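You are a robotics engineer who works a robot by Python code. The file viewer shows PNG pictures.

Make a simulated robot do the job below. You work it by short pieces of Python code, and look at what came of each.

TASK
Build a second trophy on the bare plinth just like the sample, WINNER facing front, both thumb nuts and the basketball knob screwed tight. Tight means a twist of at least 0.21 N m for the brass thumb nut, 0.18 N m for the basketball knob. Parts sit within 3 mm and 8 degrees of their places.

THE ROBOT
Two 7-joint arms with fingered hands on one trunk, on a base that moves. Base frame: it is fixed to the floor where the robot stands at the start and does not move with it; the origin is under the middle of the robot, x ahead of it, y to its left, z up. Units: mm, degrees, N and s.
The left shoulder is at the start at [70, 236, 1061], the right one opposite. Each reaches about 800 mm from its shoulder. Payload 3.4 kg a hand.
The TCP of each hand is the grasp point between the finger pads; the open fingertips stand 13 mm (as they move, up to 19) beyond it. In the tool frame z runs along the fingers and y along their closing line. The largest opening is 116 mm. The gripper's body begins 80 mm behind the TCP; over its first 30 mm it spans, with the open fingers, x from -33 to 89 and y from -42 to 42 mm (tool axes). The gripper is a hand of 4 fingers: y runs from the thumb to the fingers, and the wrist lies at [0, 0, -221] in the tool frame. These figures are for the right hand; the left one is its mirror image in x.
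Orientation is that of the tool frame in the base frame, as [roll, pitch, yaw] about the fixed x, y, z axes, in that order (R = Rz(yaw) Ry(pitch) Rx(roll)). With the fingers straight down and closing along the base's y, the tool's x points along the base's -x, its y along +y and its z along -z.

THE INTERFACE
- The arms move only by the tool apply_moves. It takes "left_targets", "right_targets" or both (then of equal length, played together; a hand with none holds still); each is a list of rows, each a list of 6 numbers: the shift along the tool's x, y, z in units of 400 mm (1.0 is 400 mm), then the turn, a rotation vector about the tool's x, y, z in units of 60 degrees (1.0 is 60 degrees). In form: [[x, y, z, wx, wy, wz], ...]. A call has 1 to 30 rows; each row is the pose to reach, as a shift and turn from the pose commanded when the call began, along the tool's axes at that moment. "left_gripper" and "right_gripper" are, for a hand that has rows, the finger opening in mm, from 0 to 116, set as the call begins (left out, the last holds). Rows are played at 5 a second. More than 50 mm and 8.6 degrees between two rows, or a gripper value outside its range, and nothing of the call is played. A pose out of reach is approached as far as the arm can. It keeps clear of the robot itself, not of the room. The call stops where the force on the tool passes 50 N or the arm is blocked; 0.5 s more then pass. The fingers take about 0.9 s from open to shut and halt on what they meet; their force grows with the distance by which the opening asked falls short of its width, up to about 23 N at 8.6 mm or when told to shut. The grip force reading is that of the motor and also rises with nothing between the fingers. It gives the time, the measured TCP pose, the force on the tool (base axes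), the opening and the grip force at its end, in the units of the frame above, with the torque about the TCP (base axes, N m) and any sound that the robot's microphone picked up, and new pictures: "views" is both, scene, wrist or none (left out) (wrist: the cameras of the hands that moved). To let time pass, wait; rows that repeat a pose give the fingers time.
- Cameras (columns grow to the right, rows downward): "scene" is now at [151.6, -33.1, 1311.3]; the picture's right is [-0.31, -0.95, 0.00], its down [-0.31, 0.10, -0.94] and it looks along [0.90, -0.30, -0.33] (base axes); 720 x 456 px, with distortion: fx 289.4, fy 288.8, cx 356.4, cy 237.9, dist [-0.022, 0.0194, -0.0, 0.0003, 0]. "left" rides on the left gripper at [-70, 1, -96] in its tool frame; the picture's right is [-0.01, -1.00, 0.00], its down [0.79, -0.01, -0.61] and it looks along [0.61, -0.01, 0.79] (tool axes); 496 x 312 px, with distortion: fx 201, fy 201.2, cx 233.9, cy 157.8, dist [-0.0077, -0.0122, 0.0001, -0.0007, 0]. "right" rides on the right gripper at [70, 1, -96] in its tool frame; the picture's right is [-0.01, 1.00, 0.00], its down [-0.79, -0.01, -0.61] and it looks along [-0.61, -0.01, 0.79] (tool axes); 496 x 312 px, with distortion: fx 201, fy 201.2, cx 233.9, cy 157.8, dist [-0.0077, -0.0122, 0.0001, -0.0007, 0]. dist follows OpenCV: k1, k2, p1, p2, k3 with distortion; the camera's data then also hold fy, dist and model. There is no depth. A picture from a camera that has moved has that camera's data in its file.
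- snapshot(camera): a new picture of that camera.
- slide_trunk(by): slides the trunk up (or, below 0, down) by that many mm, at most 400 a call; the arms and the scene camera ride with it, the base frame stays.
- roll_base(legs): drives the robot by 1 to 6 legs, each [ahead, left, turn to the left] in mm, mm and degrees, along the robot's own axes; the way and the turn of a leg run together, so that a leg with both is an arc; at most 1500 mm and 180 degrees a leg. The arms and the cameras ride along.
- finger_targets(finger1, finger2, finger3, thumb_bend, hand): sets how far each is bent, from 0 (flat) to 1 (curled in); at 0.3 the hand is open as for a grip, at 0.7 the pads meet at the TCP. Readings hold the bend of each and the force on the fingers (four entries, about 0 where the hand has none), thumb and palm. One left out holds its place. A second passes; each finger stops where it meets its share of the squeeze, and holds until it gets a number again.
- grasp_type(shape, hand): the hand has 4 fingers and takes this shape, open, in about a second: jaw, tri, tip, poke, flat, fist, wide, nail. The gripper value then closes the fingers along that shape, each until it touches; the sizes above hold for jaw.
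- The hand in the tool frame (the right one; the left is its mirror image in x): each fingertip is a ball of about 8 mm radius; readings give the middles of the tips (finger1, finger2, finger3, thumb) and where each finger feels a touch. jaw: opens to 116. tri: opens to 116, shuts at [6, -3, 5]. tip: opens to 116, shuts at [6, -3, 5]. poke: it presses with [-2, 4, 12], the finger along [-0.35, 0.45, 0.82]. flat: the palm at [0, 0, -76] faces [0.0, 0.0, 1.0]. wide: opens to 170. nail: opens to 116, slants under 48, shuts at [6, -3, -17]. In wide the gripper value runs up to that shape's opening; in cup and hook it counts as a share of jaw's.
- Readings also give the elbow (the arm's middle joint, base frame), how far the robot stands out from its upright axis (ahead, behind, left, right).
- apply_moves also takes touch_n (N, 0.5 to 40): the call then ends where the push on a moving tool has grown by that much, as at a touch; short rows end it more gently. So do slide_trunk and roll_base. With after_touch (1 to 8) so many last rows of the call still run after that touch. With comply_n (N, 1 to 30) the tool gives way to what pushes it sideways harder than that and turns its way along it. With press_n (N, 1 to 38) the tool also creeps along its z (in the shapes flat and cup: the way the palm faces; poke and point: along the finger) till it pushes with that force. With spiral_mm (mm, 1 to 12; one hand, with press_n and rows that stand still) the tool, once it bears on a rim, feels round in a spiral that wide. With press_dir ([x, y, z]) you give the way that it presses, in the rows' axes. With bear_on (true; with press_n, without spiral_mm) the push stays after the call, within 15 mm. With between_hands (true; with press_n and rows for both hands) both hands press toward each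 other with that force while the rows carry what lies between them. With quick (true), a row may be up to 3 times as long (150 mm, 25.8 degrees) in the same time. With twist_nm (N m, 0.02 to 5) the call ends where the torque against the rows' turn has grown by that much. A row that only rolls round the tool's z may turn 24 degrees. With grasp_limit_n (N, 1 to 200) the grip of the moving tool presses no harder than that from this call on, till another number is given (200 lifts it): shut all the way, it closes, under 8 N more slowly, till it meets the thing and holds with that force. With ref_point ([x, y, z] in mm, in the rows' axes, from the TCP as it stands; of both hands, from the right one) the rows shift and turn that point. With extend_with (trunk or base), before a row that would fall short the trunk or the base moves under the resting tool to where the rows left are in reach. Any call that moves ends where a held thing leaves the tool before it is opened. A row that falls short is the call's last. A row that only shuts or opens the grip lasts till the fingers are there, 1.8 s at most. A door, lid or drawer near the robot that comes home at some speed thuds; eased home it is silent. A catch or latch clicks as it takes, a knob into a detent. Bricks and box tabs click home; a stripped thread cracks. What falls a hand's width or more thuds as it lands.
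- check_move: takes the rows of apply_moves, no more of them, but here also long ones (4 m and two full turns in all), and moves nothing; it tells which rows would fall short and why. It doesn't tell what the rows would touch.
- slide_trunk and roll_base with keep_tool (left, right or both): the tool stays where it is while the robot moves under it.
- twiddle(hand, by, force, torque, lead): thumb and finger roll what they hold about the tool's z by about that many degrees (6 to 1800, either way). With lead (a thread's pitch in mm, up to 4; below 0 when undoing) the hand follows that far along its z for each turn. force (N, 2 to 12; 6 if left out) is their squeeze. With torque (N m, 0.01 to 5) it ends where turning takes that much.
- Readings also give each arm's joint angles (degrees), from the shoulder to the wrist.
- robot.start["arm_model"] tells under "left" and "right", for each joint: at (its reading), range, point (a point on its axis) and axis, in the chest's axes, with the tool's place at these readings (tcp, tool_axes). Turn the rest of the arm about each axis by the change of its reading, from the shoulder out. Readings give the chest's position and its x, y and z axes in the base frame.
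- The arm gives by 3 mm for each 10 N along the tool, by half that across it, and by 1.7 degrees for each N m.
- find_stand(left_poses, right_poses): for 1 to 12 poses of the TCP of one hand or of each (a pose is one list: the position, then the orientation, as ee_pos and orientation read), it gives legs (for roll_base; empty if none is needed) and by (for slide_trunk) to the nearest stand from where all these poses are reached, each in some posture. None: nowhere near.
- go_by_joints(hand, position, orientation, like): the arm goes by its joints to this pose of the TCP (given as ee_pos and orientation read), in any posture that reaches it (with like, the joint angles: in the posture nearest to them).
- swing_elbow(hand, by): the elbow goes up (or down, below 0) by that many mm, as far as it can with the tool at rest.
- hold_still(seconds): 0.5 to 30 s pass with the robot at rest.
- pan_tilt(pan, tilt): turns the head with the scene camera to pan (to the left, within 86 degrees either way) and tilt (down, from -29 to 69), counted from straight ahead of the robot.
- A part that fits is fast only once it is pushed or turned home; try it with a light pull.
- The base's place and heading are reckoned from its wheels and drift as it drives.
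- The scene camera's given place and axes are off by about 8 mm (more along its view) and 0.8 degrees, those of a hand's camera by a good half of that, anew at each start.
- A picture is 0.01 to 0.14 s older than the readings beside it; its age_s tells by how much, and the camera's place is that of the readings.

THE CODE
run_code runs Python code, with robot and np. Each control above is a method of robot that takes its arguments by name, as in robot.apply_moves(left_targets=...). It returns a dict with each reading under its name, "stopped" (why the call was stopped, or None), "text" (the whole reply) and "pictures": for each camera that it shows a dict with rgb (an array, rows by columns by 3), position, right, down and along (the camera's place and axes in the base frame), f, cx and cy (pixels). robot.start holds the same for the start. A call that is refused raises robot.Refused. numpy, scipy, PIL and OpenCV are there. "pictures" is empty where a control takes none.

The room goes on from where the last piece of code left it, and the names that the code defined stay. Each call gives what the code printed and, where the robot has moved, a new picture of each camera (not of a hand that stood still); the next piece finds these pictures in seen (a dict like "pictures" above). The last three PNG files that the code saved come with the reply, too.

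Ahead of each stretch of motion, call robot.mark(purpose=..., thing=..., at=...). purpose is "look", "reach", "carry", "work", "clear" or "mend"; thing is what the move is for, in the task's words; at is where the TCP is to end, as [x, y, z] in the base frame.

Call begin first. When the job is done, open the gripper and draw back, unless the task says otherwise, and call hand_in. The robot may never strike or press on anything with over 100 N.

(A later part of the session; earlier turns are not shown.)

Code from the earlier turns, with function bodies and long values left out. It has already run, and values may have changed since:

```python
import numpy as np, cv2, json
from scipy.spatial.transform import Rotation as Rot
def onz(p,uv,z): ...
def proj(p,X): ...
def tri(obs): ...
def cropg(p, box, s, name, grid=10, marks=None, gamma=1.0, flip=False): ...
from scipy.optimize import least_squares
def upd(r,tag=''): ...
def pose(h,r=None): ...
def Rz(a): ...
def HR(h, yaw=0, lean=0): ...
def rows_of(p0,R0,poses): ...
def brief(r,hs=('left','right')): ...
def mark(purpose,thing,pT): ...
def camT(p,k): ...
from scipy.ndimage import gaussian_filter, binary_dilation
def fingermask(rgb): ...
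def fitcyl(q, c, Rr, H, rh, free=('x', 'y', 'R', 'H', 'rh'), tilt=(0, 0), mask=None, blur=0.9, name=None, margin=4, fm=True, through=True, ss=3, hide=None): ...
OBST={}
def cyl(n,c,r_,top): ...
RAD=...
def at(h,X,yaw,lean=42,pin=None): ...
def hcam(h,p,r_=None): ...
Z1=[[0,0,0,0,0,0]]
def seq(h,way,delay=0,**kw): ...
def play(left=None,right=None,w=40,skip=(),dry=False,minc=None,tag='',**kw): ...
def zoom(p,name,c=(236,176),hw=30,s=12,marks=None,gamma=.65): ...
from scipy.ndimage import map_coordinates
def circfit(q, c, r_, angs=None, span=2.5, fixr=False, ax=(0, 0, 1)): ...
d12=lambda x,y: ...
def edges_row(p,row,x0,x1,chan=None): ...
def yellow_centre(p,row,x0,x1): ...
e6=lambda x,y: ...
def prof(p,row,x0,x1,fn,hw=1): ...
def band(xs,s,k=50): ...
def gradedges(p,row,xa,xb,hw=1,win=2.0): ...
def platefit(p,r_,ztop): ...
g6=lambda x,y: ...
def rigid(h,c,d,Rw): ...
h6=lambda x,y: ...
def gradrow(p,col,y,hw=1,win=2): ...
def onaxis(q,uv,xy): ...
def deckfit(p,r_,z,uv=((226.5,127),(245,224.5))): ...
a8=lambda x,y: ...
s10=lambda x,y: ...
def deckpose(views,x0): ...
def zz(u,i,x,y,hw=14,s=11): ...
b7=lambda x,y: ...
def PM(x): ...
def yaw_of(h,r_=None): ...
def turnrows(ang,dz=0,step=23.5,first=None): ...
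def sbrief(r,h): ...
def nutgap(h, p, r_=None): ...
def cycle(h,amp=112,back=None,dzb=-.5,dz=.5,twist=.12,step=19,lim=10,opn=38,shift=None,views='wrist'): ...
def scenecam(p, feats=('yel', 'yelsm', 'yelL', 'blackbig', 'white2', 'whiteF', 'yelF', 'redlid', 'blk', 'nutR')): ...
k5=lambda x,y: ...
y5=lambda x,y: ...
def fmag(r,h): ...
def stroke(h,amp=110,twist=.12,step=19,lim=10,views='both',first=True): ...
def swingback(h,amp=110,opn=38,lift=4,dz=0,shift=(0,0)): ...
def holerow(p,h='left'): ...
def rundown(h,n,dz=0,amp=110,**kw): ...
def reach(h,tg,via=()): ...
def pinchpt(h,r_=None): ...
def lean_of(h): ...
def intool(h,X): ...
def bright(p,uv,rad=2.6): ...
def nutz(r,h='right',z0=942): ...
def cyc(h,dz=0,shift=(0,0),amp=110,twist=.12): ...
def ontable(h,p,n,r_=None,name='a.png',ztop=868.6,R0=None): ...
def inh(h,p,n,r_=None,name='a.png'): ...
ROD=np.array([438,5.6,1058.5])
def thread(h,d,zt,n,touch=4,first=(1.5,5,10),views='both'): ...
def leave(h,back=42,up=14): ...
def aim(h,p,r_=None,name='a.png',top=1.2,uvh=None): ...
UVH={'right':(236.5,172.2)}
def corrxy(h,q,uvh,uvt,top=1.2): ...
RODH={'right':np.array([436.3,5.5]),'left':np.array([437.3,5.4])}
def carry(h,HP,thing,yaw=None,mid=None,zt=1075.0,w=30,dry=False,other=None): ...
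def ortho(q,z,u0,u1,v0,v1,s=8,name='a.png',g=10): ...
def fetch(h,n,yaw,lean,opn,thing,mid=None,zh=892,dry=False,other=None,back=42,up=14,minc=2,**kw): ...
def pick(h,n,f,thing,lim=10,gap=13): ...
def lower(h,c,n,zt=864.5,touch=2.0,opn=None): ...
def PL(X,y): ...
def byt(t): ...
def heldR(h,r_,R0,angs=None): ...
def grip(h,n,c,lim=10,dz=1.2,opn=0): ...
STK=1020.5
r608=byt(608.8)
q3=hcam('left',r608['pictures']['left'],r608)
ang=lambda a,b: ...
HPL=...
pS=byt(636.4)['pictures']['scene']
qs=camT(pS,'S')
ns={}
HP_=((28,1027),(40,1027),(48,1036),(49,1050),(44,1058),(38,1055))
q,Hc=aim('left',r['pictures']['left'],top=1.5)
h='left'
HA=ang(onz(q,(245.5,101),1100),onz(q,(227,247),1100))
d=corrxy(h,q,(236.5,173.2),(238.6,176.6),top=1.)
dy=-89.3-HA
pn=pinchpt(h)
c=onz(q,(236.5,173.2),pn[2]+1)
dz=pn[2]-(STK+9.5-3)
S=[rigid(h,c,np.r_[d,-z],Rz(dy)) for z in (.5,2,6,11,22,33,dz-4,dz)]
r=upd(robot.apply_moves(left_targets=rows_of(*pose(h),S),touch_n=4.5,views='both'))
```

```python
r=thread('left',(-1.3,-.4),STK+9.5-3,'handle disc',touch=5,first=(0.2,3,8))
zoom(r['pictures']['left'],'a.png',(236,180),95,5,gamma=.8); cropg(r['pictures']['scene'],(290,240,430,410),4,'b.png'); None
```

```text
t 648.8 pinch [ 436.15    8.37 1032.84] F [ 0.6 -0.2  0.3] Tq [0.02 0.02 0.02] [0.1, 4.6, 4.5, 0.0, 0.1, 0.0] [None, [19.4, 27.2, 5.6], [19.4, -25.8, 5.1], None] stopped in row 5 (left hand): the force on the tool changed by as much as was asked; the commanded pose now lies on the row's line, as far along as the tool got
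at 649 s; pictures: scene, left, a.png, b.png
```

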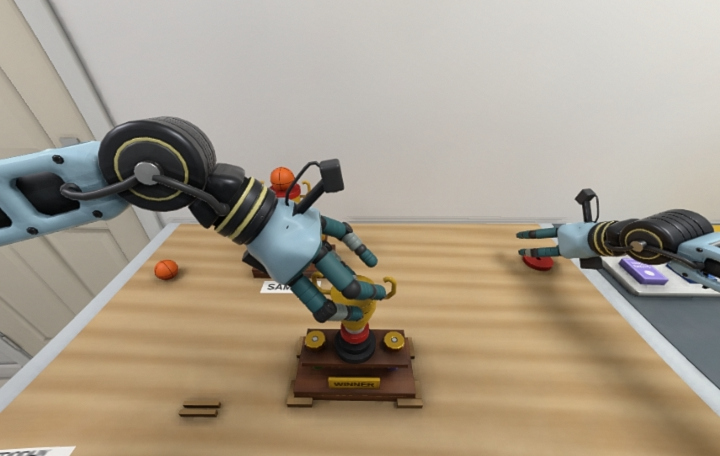

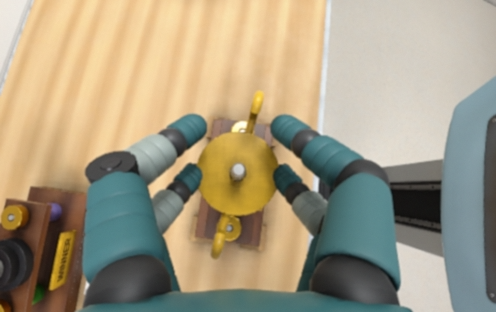

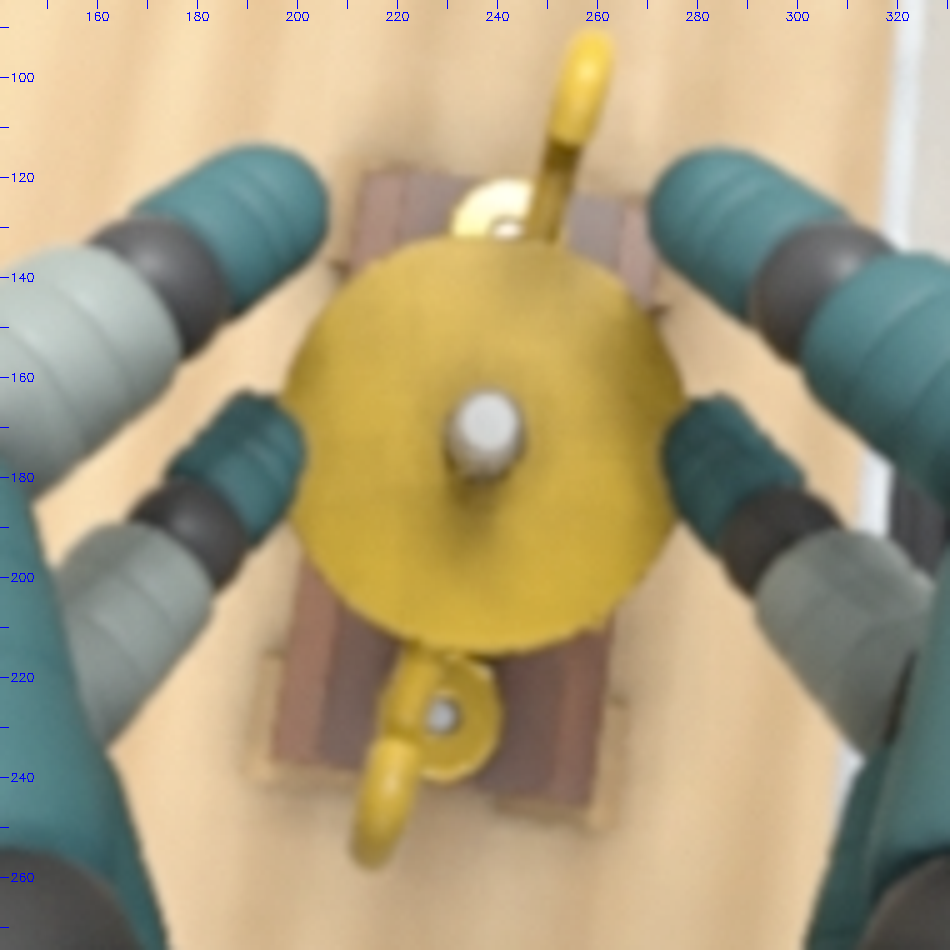

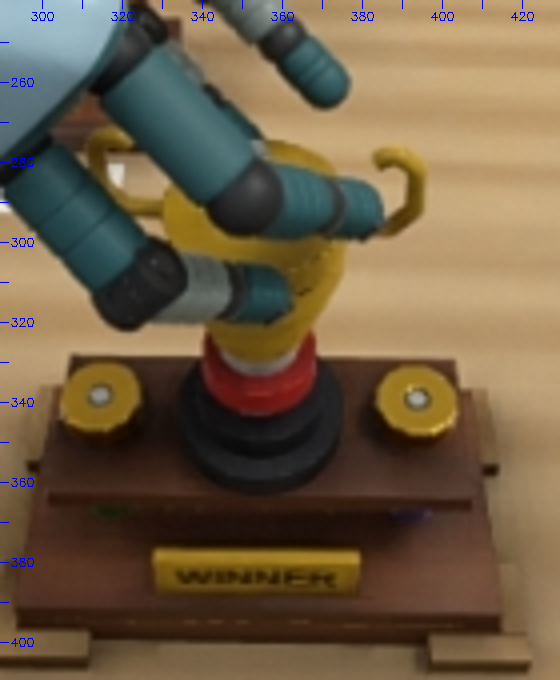

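```python
q=hcam(h,r['pictures']['left']); HA=ang(onz(q,(257.5,99),1060),onz(q,(216.5,246),1060)); 
DA=ang(onz(q,(242,130.5),939),onz(q,(228.7,228),939)); print('handles',HA,'deck',DA, r['left_fingertips'])
dy=DA+1-HA; c=onz(q,(237.3,172.5),pinchpt(h)[2]+1)
S=[rigid(h,c,[0,0,0],Rz(dy*k/4)) for k in (1,2,3,4)]
mark('work','handle disc',S[-1][0])
r=upd(robot.apply_moves(left_targets=rows_of(*pose(h),S),views='both')); brief(r,['left']); print(pinchpt(h),yaw_of(h))
zoom(r['pictures']['left'],'a.png',(236,180),95,5,gamma=.8); cropg(r['pictures']['scene'],(290,240,430,410),4,'b.png'); None
```

```text
handles -98.15998623458535 deck -90.30872662279025 [[-19.5, 26.2, 3.7], [19.1, 30.5, 4.8], [18.6, -30.7, 5.8], [-18.3, -26.3, 5.4]]
t 650.3 stopped: None
  left T [ 440.08   -1.57 1051.5 ] z [0.194, -0.689, -0.698] w 38.1 gf 0.1 F [ 0.95  0.04 -1.  ] Tq [ 0.01 -0.03  0.02] ff [0.1, 8.0, 8.1, 0.0, 0.0, 0.1]
   tips [[-19.5, 26.2, 3.7], [19.3, 28.9, 4.8], [18.9, -29.5, 4.8], [-18.3, -26.3, 5.4]] q [118.2, 51.9, -91.9, 124.8, -64.1, 50.8, -89.6]
   ["left joints allow a turn about the tool's z of: [80.0, -310.0]"]
[ 437.29    7.71 1034.41] -73.55000000000001
at 650 s; pictures: scene, left, a.png, b.png
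```

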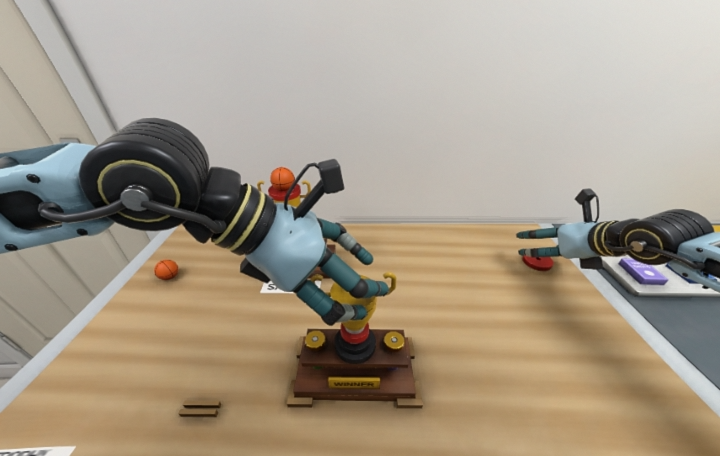

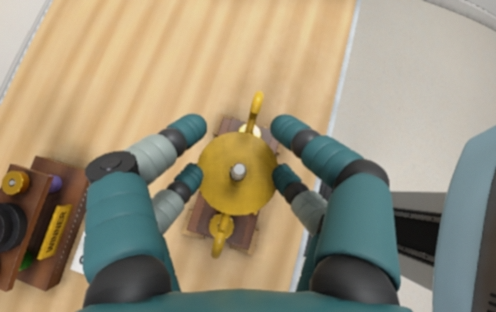

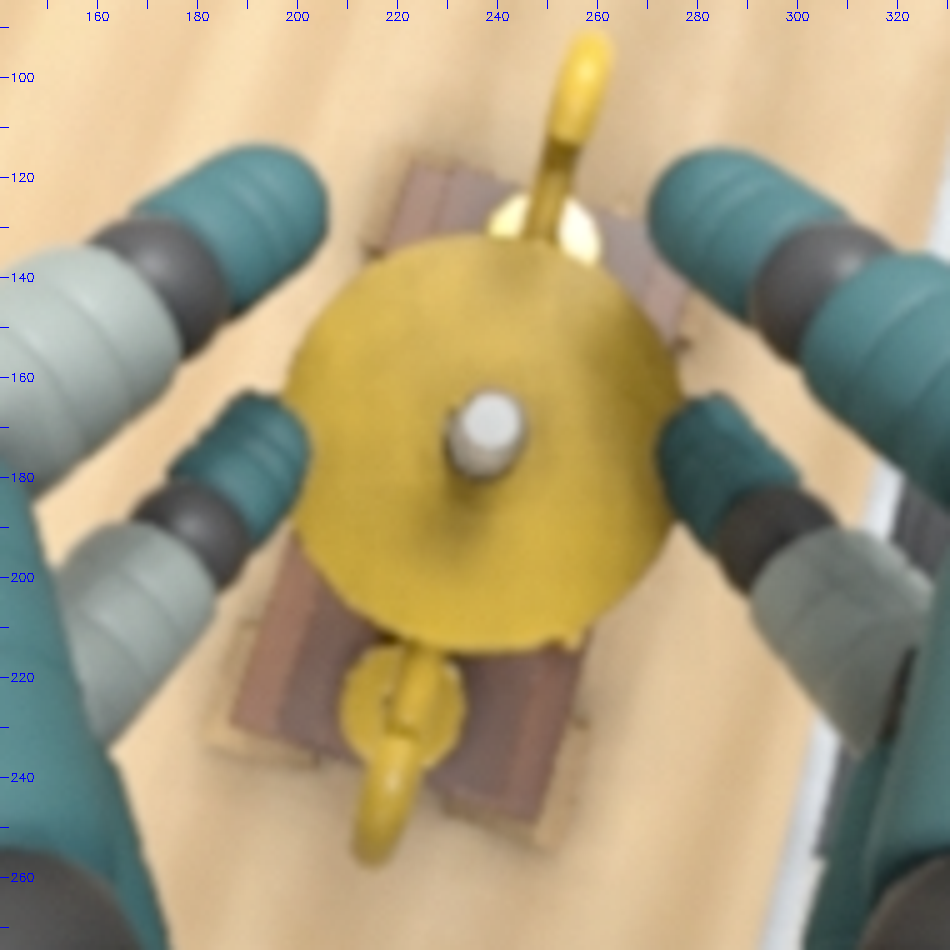

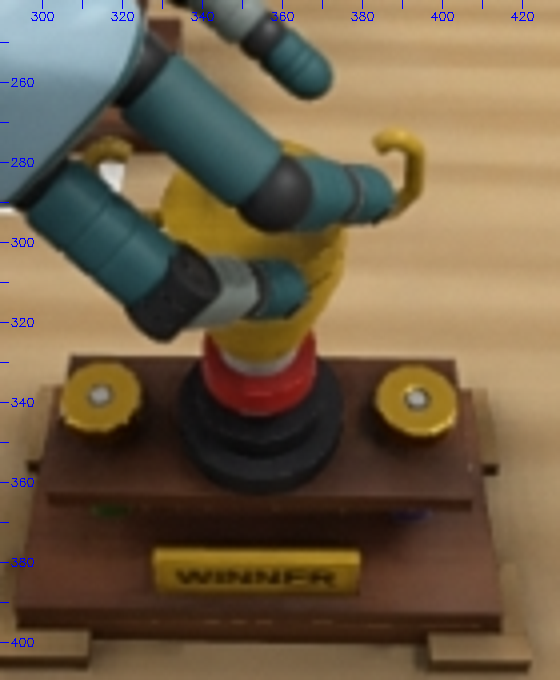

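```python
STK=1032; cyl('stack9',ROD,28.2,STK)
for k,s in enumerate((-49,-43,-37,37,43,49)): cyl('hh%d'%k,ROD[:2]+[0,s],3,1064)
V=lambda X,y:(np.array(X,float),HR('left',y,0))
BALL=np.array([643,407.5,884.])
via=[at('left',[470,120,1085],-50,40),V([560,300,1040],30)]
for y in (45,90,120): print(y,reach('left',V(BALL+[0,0,5],y),via=via)[0][:200])
via2=via+[V(BALL+[0,0,5],90),V([560,280,1060],130)]
for z in (1108,1073):
  for y in (180,90): print(z,y,reach('left',V([437,6,z],y),via=via2)[0][:300])
print(reach('left',V([437,6,1073],-90),via=via2+[V([437,6,1080],180),V([437,6,1080],90),V([437,6,1080],0)])[0][:300])
```

```text
45 every row is in reach
90 every row is in reach
120 left hand would fall short: row 3 (row 3: joint 7 at its end (1 is at the shoulder); short by 108.0 mm and 146.0 degrees; another posture of the arm reaches the last pose; with extend_with the robot l
1108 180 left hand would fall short: row 4, 5 (row 4: joint 6, 7 at its end (1 is at the shoulder); short by 93.0 mm and 133.0 degrees; another posture of the arm reaches the last pose; with extend_with the robot looks for a place from which the rows are in reach)
1108 90 left hand would fall short: row 4, 5 (row 4: joint 6, 7 at its end (1 is at the shoulder); short by 93.0 mm and 133.0 degrees; another posture of the arm reaches the last pose; with extend_with the robot looks for a place from which the rows are in reach)
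1073 180 left hand would fall short: row 4, 5 (row 4: joint 6, 7 at its end (1 is at the shoulder); short by 93.0 mm and 133.0 degrees; another posture of the arm reaches the last pose; with extend_with the robot looks for a place from which the rows are in reach)
1073 90 left hand would fall short: row 4, 5 (row 4: joint 6, 7 at its end (1 is at the shoulder); short by 93.0 mm and 133.0 degrees; another posture of the arm reaches the last pose; with extend_with the robot looks for a place from which the rows are in reach)
left hand would fall short: row 4, 5, 6 (row 4: joint 6, 7 at its end (1 is at the shoulder); short by 93.0 mm and 133.0 degrees; another posture of the arm reaches the last pose; with extend_with the robot looks for a place from which the rows are in reach)
at 650 s; pictures: scene
```

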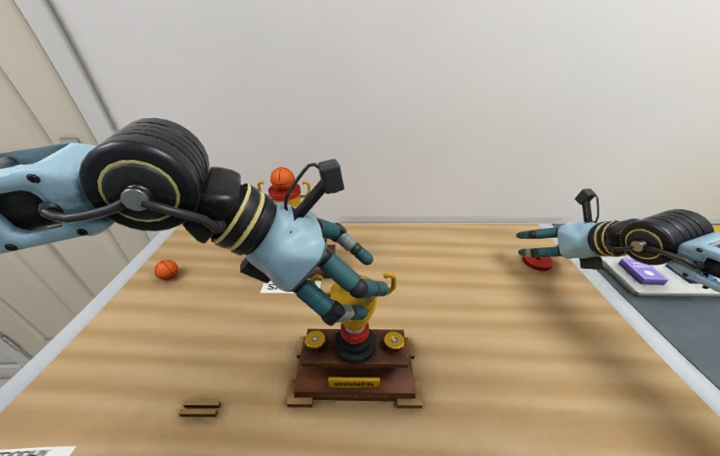

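```python
def rows_of(p0,R0,poses):
    out=[]; prev=np.zeros(3)
    for p,R_ in poses:
        rv=np.degrees(Rot.from_matrix(R0.T@R_).as_rotvec()); n=np.linalg.norm(rv)
        if n>1e-6:
            alt=rv*(1-360/n)
            if np.linalg.norm(alt-prev)<np.linalg.norm(rv-prev): rv=alt
        prev=rv; out.append(list(map(float,np.r_[R0.T@(p-p0)/400,rv/60])))
    return out
for z in (1108,1073):
    print(z,reach('left',V([437,6,z],-60),via=[at('left',[440,40,1110],-70,25)]))
    print(z,reach('left',V([437,6,z],60),via=[at('left',[440,40,1110],-70,25),V([437,6,z],-30)]))
via2=via+[V(BALL+[0,0,5],60),V([560,280,1000],90)]
print(reach('left',V([437,6,1108],120),via=via2))
print(robot.start['arm_model']['left'])
```

```text
1108 ['every row is in reach']
1108 ['every row is in reach']
1073 ['every row is in reach']
1073 ['every row is in reach']
['every row is in reach']
{'at': [133.72, 11.78, -111.58, 40.62, -53.2, 115.09, -61.07], 'range': [[-66.0, 170.0], [-23.0, 147.0], [-147.0, 147.0], [2.0, 144.0], [-164.0, 164.0], [-115.0, 115.0], [-172.0, 172.0]], 'point': [[67.0, 169.8, 0.2], [67.0, 236.7, 0.1], [124.9, 253.5, 55.8], [271.2, 266.5, 181.9], [352.6, 247.7, 239.1], [515.8, 157.4, 327.5], [516.1, 157.3, 272.5]], 'axis': [[0.0, -1.0, 0.0006], [-0.6932, 0.0004, 0.7207], [-0.7056, -0.2045, -0.6785], [0.5905, 0.3596, -0.7225], [-0.7906, 0.4375, -0.4284], [0.4835, 0.8753, 0.0017], [-0.005, 0.0008, 1.0]], 'slides': [False, False, False, False, False, False, False], 'tcp': [516.9, 157.2, 106.1], 'tool_axes': [[-1.0, -0.0002, -0.005], [-0.0002, 1.0, -0.0008], [0.005, -0.0008, -1.0]]}
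at 650 s; pictures: scene
```

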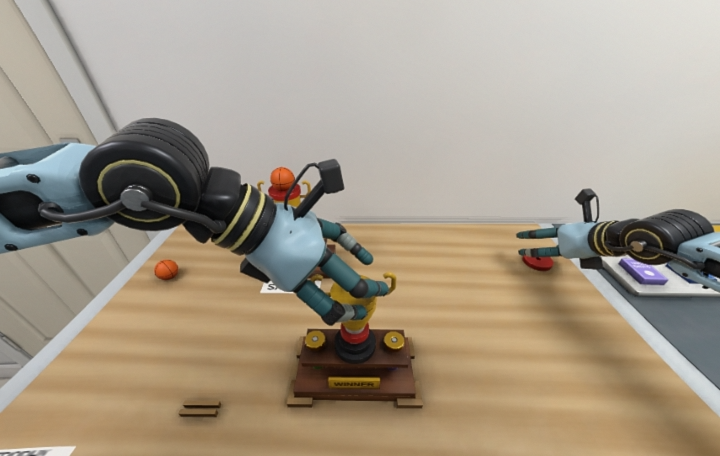

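```python
h='left'; pn=pinchpt(h); y=yaw_of(h); ln=lean_of(h); f_=Rz(y)@[1,0,0]
way=[at(h,pn+[0,0,16],y,ln),at(h,pn-f_*14+[0,0,48],y+2,ln-1),at(h,[480,130,1080],-42,34),V([575,315,1030],28),V([641,405,955],84),V([643,407.5,928],90)]
S=seq(h,way,delay=1,astep=8.2); print(len(S))
mark('reach','basketball knob',S[-1][0])
r=play(left=S,w=70,skip=('ball',),minc=3,left_gripper=70,views='both')
if r:
    print(yaw_of(h)); q=hcam(h,r['pictures'][h]); uv=proj(q,BALL)[0]
    zoom(r['pictures'][h],'a.png',(int(uv[0]),int(uv[1])),50,8,gamma=.8); cropg(r['pictures']['scene'],(290,240,430,410),5,'b.png')
```

```text
25
left clear [('stack9', (6.6, 0, [19.0, 43.0, 5.0])), ('stack8', (12.9, 0, [19.0, 43.0, 5.0])), ('hh5', (13.7, 5, [19.0, -43.0, 5.0]))]
25 rows; hands apart 355 ['every row is in reach']
t 657.2 stopped: None
  left T [641.47 407.5  928.6 ] z [0.003, 0.0, -1.0] w 68.8 gf 0.1 F [ 0.29 -0.21  0.3 ] Tq [-0.    0.01 -0.01] ff [0.0, 0.0, 0.0, 0.0, 0.0, 0.0]
   tips [[-19.1, 42.6, 6.0], [19.3, 42.3, 4.3], [19.1, -43.3, 3.6], [-17.9, -42.6, 4.9]] q [111.0, 40.1, -118.2, 46.2, -68.8, 90.5, 2.5]
   ["left joints allow a turn about the tool's z of: [170.0, -170.0]"]
90.15
at 657 s; pictures: scene, left, a.png, b.png
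```

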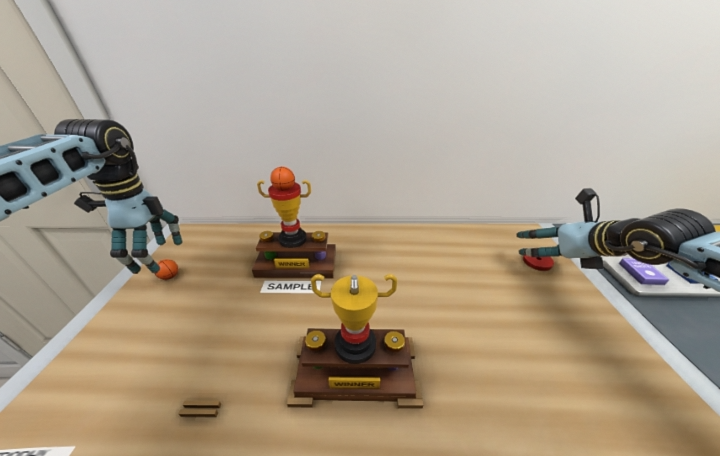

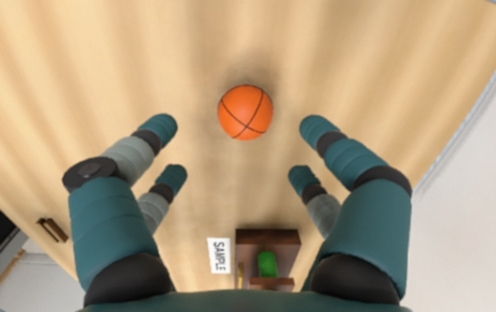

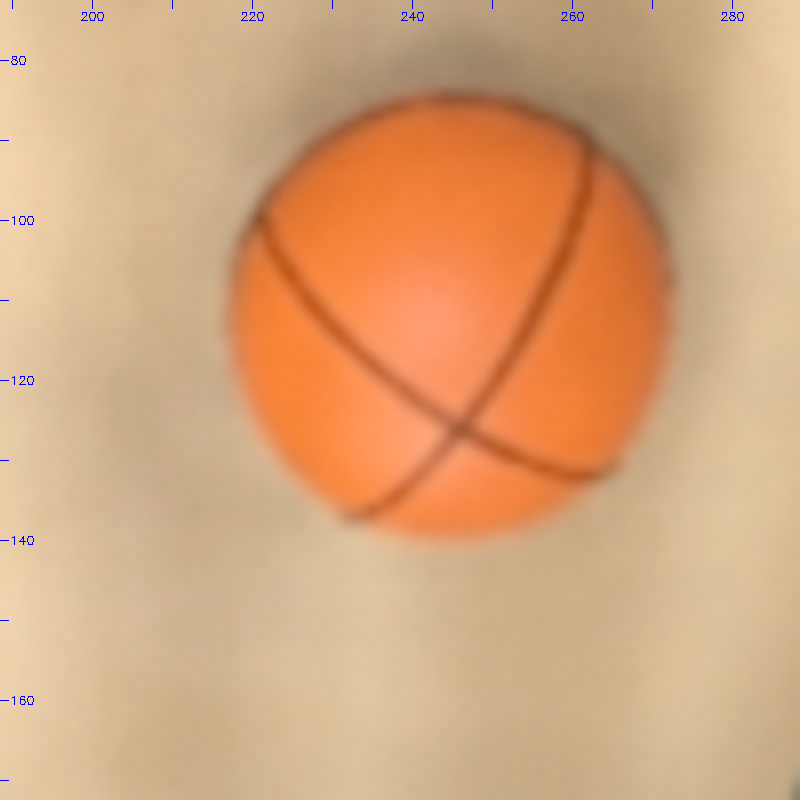

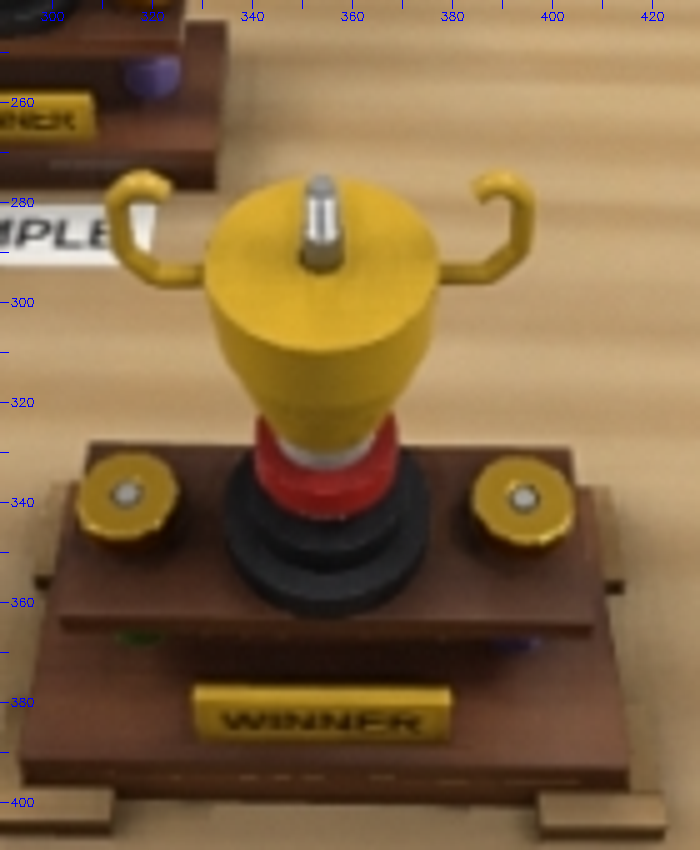

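```python
PB=(r['pictures']['left'],r)
h='right'
pr=robot.snapshot(camera='right')['pictures']['right']; RAD['redlid']=30
qr=hcam(h,pr); c,rr,e=circfit(qr,np.array([696.5,-402,868.6]),30,span=3.5); print(c,rr,e,pinchpt(h))
r=lower(h,c,'red lid')
q=hcam(h,r['pictures'][h]); c,rr,e=circfit(q,c,30,span=3.5); pn=pinchpt(h); off=Rz(-yaw_of(h))@(c-pn); print(off,rr)
HP=None
if pn[2]<869.6 and np.abs(off[:2]).max()<2.8: HP=grip(h,'redlid',c,lim=10,opn=0,dz=1.2)
```

```text
[ 696.5  -402.01  868.6 ] 29.971341811408447 0.08588464671525614 [ 696.57 -400.77  894.24]
t 659.4 pinch [ 697.91 -402.59  865.94] F [ 0.7  0.2 -0.5] [0.0, 0.1, 0.3, 0.1, 0.0, 0.0] None stopped in row 5 (right hand): the force
[-1.2   0.26  2.66] 29.568740610869902
pinch [ 697.7  -402.7   866.15] F [ 0.5 -0.   2.8] [0.1, 2.2, 2.4, 0.0, 0.0, 0.1] [None, [-21.9, 36.9, 11.1], [-21.9, -38.3, 12.1], None] [[18.9, 28.9, 4.1], [-18.8, 35.8, 4.8], [-19.0, -37.4, 5.4], [18.7, -30.8, 5.4]]
hole [ 696.6  -402.31  868.15] r 5.68 e 0.05 rel pinch [-1.01  0.57  2.  ] uv (np.float64(234.33917632459287), np.float64(173.0753770495726))
t 660.8 R 29.58 e 0.08 rel [-1.2  0.3] back edge -30.75 -> top above pinch -0.6
at 661 s; pictures: scene, right, a.png
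```

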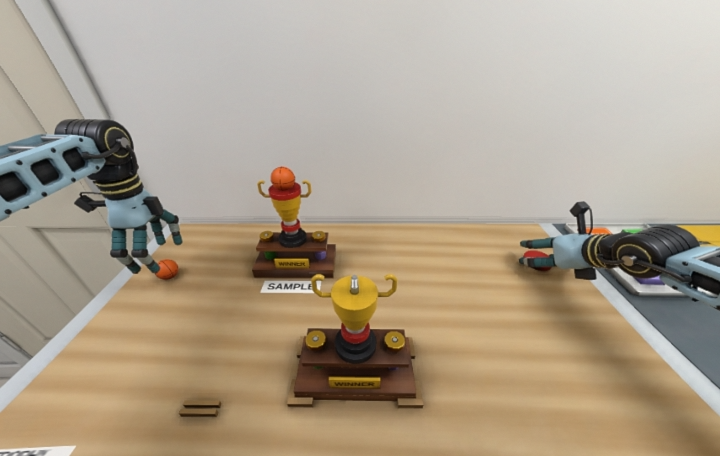

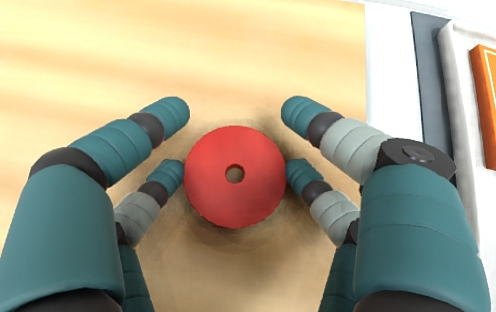

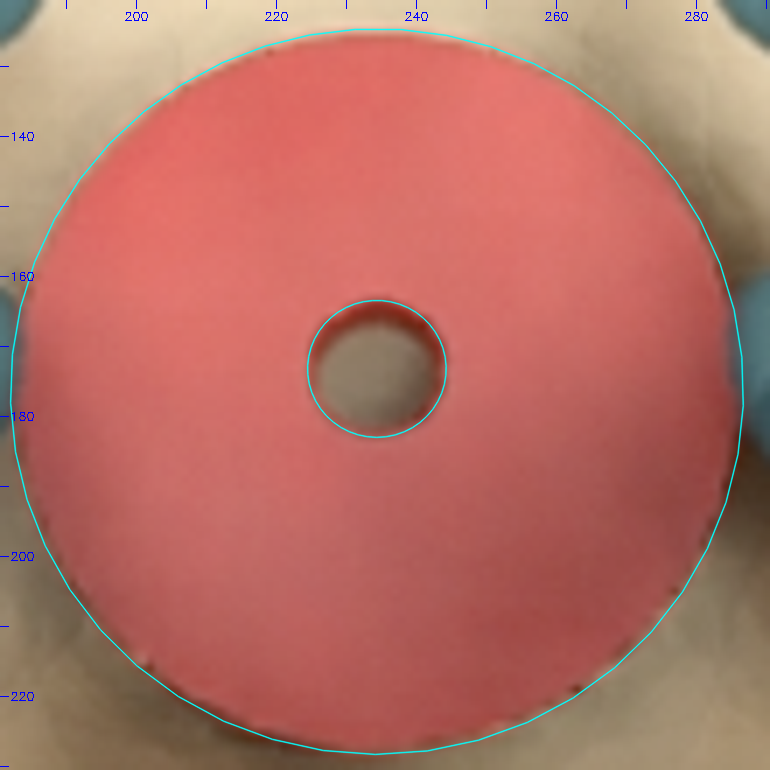

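```python
r=upd(robot.apply_moves(right_targets=Z1,right_gripper=0,grasp_limit_n=10,views='wrist')); brief(r,['right']); print(r['right_touch'])
q=hcam(h,r['pictures'][h]); pn=pinchpt(h); b,rb,eb=circfit(q,np.r_[c[:2],pn[2]+2.],5.7,span=2.5); b,rb,eb=circfit(q,b,5.7,span=1.)
UVH[h]=tuple(proj(q,b)[0]); HP=pose(h)[1].T@(b-pose(h)[0]); print(b,rb,Rz(-yaw_of(h))@(b-pn),UVH[h]); print(heldR(h,r,29.6))
```

```text
t 663.1 stopped: None
  right T [ 704.2 -399.2  885.6] z [0.776, 0.136, -0.616] w 15.1 gf 10.4 F [-0.06  0.73  3.9 ] Tq [0.02 0.04 0.01] ff [0.1, 9.5, 9.5, 0.1, 0.0, 0.0]
   tips [[19.6, 6.6, 4.3], [-18.2, 34.6, 4.7], [-18.7, -34.6, 4.7], [18.6, -4.1, 4.2]] q [95.4, 70.5, -104.9, 86.9, -97.6, 28.6, -77.6]
   ["right joints allow a turn about the tool's z of: [250.0, -90.0]"]
[None, [-19.8, 31.3, 6.4], [-19.6, -31.0, 6.9], None]
[ 695.4  -400.51  869.55] 5.682330354167832 [-1.14  0.25  2.  ] (np.float64(234.89773829262802), np.float64(173.2902863660574))
t 663.1 R 29.78 e 0.09 rel [-1.3  0. ] back edge -31.03 -> top above pinch 1.7
at 663 s; pictures: scene, right
```

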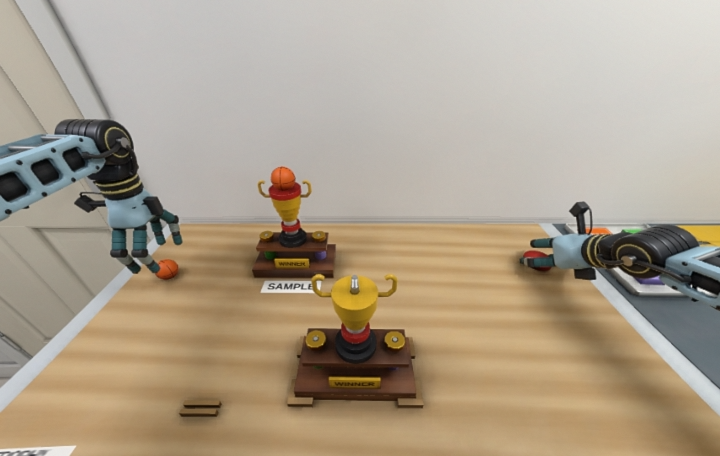

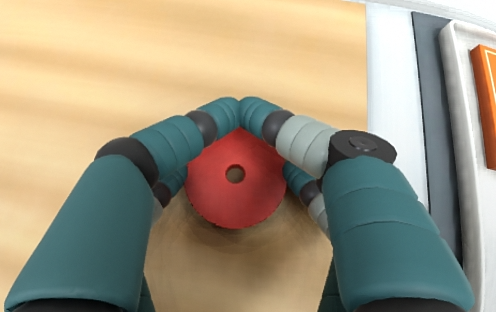

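```python
RODH['right']=np.array([436.3,6.3])
print(reach('right',at('right',[436.3,6.3,1038],72,52),via=[at('right',[436.3,6.3,1080],72,52)]))
r=carry('right',HP,'red lid',yaw=72,mid=[(590,-255,1005,34),(495,-125,1083,58)],zt=1077,w=54)
q,Hc=aim('right',r['pictures']['right'],top=1.8); print(heldR('right',r,29.6))
cropg(r['pictures']['scene'],(290,220,430,350),5,'b.png'); None
```

```text
['every row is in reach']
right clear [('hh0', (17.5, 12, [-19.0, -35.0, 5.0])), ('hh1', (17.8, 12, [-19.0, -35.0, 5.0])), ('hh2', (17.9, 12, [-19.0, -35.0, 5.0]))]
17 rows; hands apart 357 ['every row is in reach']
t 669.7 stopped: None
  right T [ 438.52   12.92 1091.2 ] z [0.243, 0.751, -0.614] w 15.0 gf 10.3 F [0.88 0.23 0.1 ] Tq [-0.01  0.02 -0.02] ff [0.1, 8.0, 8.0, 0.1, 0.1, 0.1]
   tips [[19.6, 6.6, 4.3], [-19.6, 33.5, 5.5], [-18.7, -34.6, 4.7], [18.6, -4.1, 4.2]] q [116.8, 52.0, -85.7, 124.9, -66.0, 48.8, -84.6]
   ["right joints allow a turn about the tool's z of: [310.0, -90.0]"]
hole [ 435.54    4.61 1074.94] pinch [ 436.11    5.58 1073.14] aligned tip would be at [234.91 177.92]
t 669.7 R 29.99 e 0.05 rel [-0.7  0.2] back edge -30.65 -> top above pinch 2.5
at 670 s; pictures: scene, right, a.png, b.png
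```

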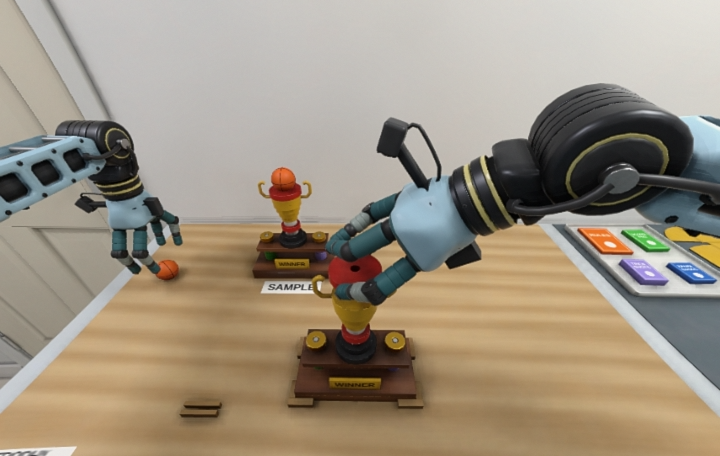

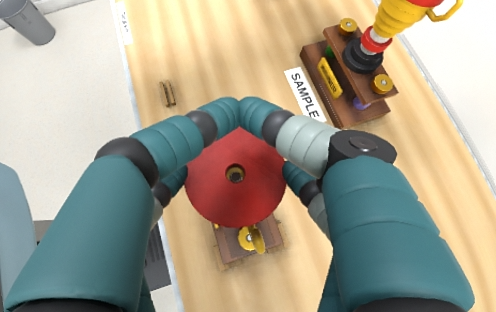

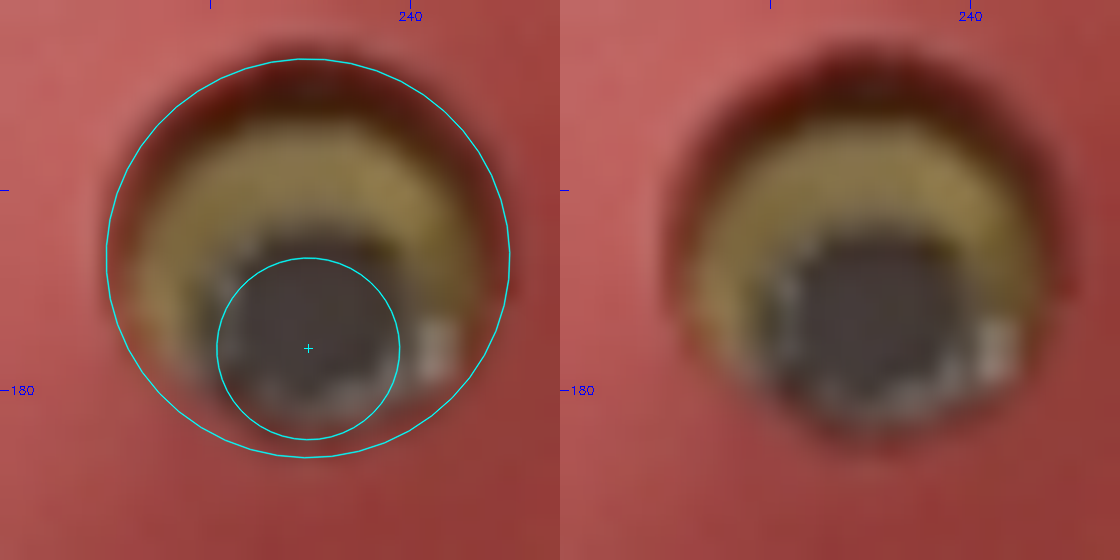

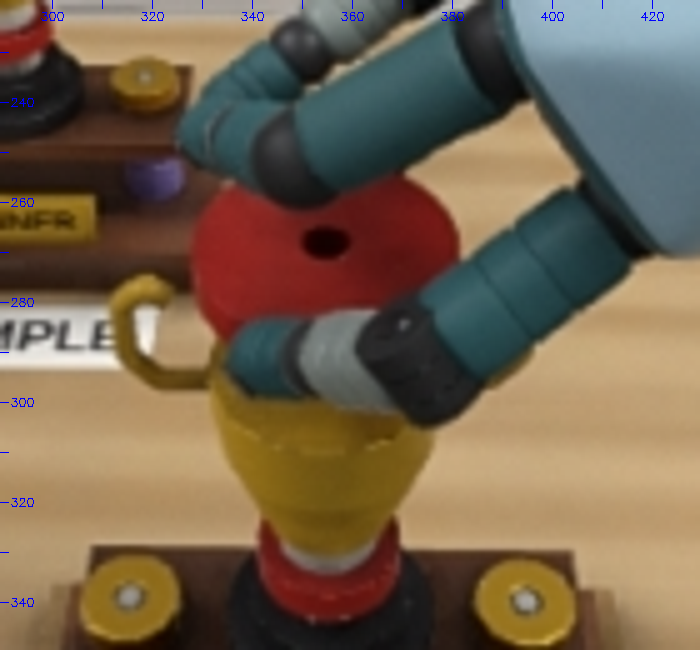

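```python
d=corrxy('right',q,(235.0,172.7),(233.8,176.3),top=1.8)
r=thread('right',d,STK+8.6-3,'red lid',touch=4.5,first=(.5,2,6,11))
cropg(r['pictures']['scene'],(290,220,430,350),5,'b.png')
q,Hc=aim('right',r['pictures']['right'],uvh=(235,172.7),top=1.8)
```

```text
hole [ 435.7     4.92 1074.94] tip [ 435.18    5.85 1058.  ] d [-0.52  0.94]
t 672.4 pinch [ 436.16    8.27 1043.14] F [ 0.4 -0.4 -1.1] Tq [ 0.01 -0.03 -0.02] [0.0, 8.1, 7.7, 0.0, 0.0, 0.1] [None, [-18.6, 30.2, 3.6], [-18.5, -27.6, 3.6], None] stopped in row 6 (right hand): the force on the tool changed by as much as was asked; the commanded pose now lies on the row's line, as far along as the tool got
hole [ 435.74    7.61 1044.94] pinch [ 436.16    8.27 1043.14] aligned tip would be at [235.   168.05]
at 672 s; pictures: scene, right, b.png, a.png
```

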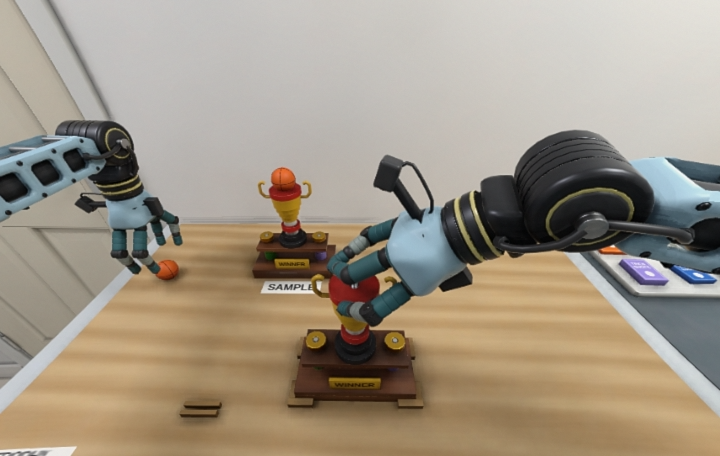

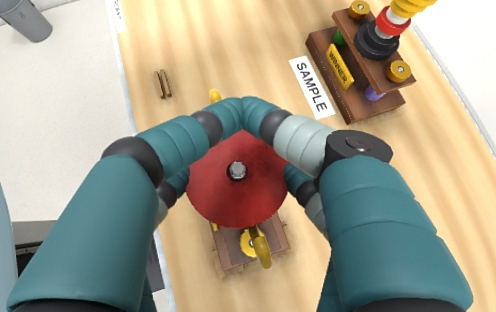

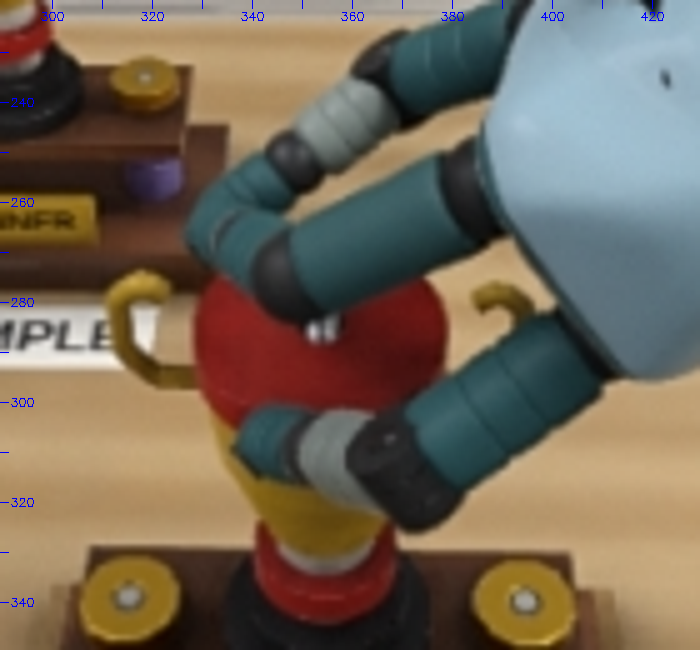

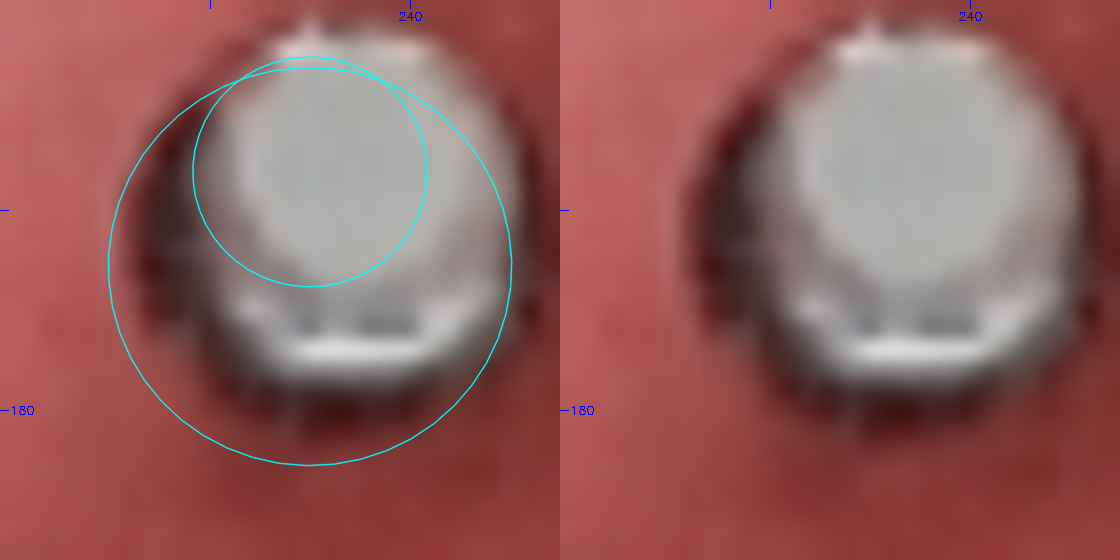

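```python
def spherefit(q,c,Rr,span=4,angs=None,name=None,key=None):
    img=gaussian_filter(q['rgb'].astype(float),(.5,.5,0)); o=np.array(q['position']); a=np.array(c,float)-o; D=np.linalg.norm(a); a/=D; al=np.arcsin(Rr/D)
    fm=binary_dilation(fingermask(q['rgb'].astype(float)),iterations=2)
    ch=(img[...,0]-img[...,2])/(img.sum(2)+20)*255 if key is None else key(img)
    for it in range(4):
        e1=np.array(q['right'])-a*(a@q['right']); e1/=np.linalg.norm(e1); e2=np.cross(a,e1); E=[]; W=[]
        s=np.linspace(-span,span,41)/D
        for t in np.radians(np.arange(0,360,4) if angs is None else angs):
            w=e1*np.cos(t)+e2*np.sin(t); dirs=np.outer(np.cos(al+s),a)+np.outer(np.sin(al+s),w); uv=proj(q,o+dirs*D)
            if (uv<1).any() or (uv[:,0]>img.shape[1]-2).any() or (uv[:,1]>img.shape[0]-2).any(): continue
            if map_coordinates(fm.astype(float),uv[12:30,::-1].T,order=0).any(): continue
            pr=map_coordinates(ch,uv[:,::-1].T,order=1); g=gaussian_filter(np.abs(np.gradient(pr)),1.5); j=g.argmax()
            if 0<j<40:
                ww=np.clip(g-.7*g[j],0,None)*(np.abs(np.arange(41)-j)<6); sj=(ww*s).sum()/ww.sum(); E.append(a*np.cos(al+sj)+w*np.sin(al+sj)); W.append(g[j])
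        E=np.array(E); W=np.clip(np.array(W)/np.median(W),0,1)
        def rs(x): b=a+e1*x[0]+e2*x[1]; b=b/np.linalg.norm(b); return W*(np.arccos(np.clip(E@b,-1,1))-x[2])*D
        s_=least_squares(rs,[0,0,al],loss='cauchy',f_scale=.2,x_scale=1e-3); a=a+e1*s_.x[0]+e2*s_.x[1]; a/=np.linalg.norm(a); al=s_.x[2]; span=max(2,span*.7)
    e1=np.array(q['right'])-a*(a@q['right']); e1/=np.linalg.norm(e1); e2=np.cross(a,e1); t=np.linspace(0,2*np.pi,60)
    ring=proj(q,o+D*(np.cos(al)*a+np.sin(al)*(np.outer(np.cos(t),e1)+np.outer(np.sin(t),e2)))); uv=proj(q,o+a*D)[0]
    if name:
        hw=int(np.ptp(ring[:,0])*.8); x,y=int(uv[0]),int(uv[1]); cropg(q,(max(0,x-hw),max(0,y-hw),x+hw,y+hw),max(2,350//hw),name,marks=[ring,proj(q,o+E*D)[::6][:1]],gamma=.8)
    return dict(o=o,a=a,al=al,uv=uv,res=float(np.median(np.abs(s_.fun))),n=len(E),ring=ring,atR=lambda R_:o+a*R_/np.sin(al),atz=lambda z:o+a*(z-o[2])/a[2])
qb=hcam('left',*PB); s1=spherefit(qb,BALL+[4,0,0],21,span=6,name='a.png'); qs=camT(PB[1]['pictures']['scene'],'S'); s2=spherefit(qs,BALL,21,span=6,name='b.png',angs=np.arange(-120,140,4))
X,e=tri([(qb,s1['uv']),(qs,s2['uv'])]); print('tri',X,e,'R',np.linalg.norm(X-s1['o'])*np.sin(s1['al']),np.linalg.norm(X-s2['o'])*np.sin(s2['al']),s1['res'],s2['res'])
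for R_ in (20,21,22): c=s1['atR'](R_); print(R_,c,'pole',onaxis(qb,(246,126.3),c)-c)
s3=spherefit(qs,np.array([690,142,1068.]),21,span=4,name='c.png',angs=np.arange(160,380,4)); c=onaxis(qs,s3['uv'],[690.2,142]); print('sample ball',c,np.linalg.norm(c-s3['o'])*np.sin(s3['al']))
s4=spherefit(q3,np.array([690,142,1068.]),21,span=4,angs=np.arange(0,190,4)); c=onaxis(q3,s4['uv'],[688.3,140]); print('sample ball (left cam)',c,np.linalg.norm(c-s4['o'])*np.sin(s4['al']),s4['res'])
```

```text
tri [647.89 412.96 876.64] [array([0.5, 0.4]), array([-0.2,  0.2])] R 21.36931843098861 20.89875366892271 0.14632473767639573 0.217236993323371
20 [646.95 417.62 886.04] pole [-0.   -0.   21.04]
21 [647.34 414.42 879.07] pole [-0.   -0.   22.09]
22 [647.74 411.22 872.09] pole [-0.   -0.   23.15]
sample ball [ 690.07  142.46 1066.44] 20.757279205503256
sample ball (left cam) [ 688.64  142.76 1074.05] 21.33820602703686 0.28894877064708524
at 672 s; pictures: a.png, b.png, c.png
```

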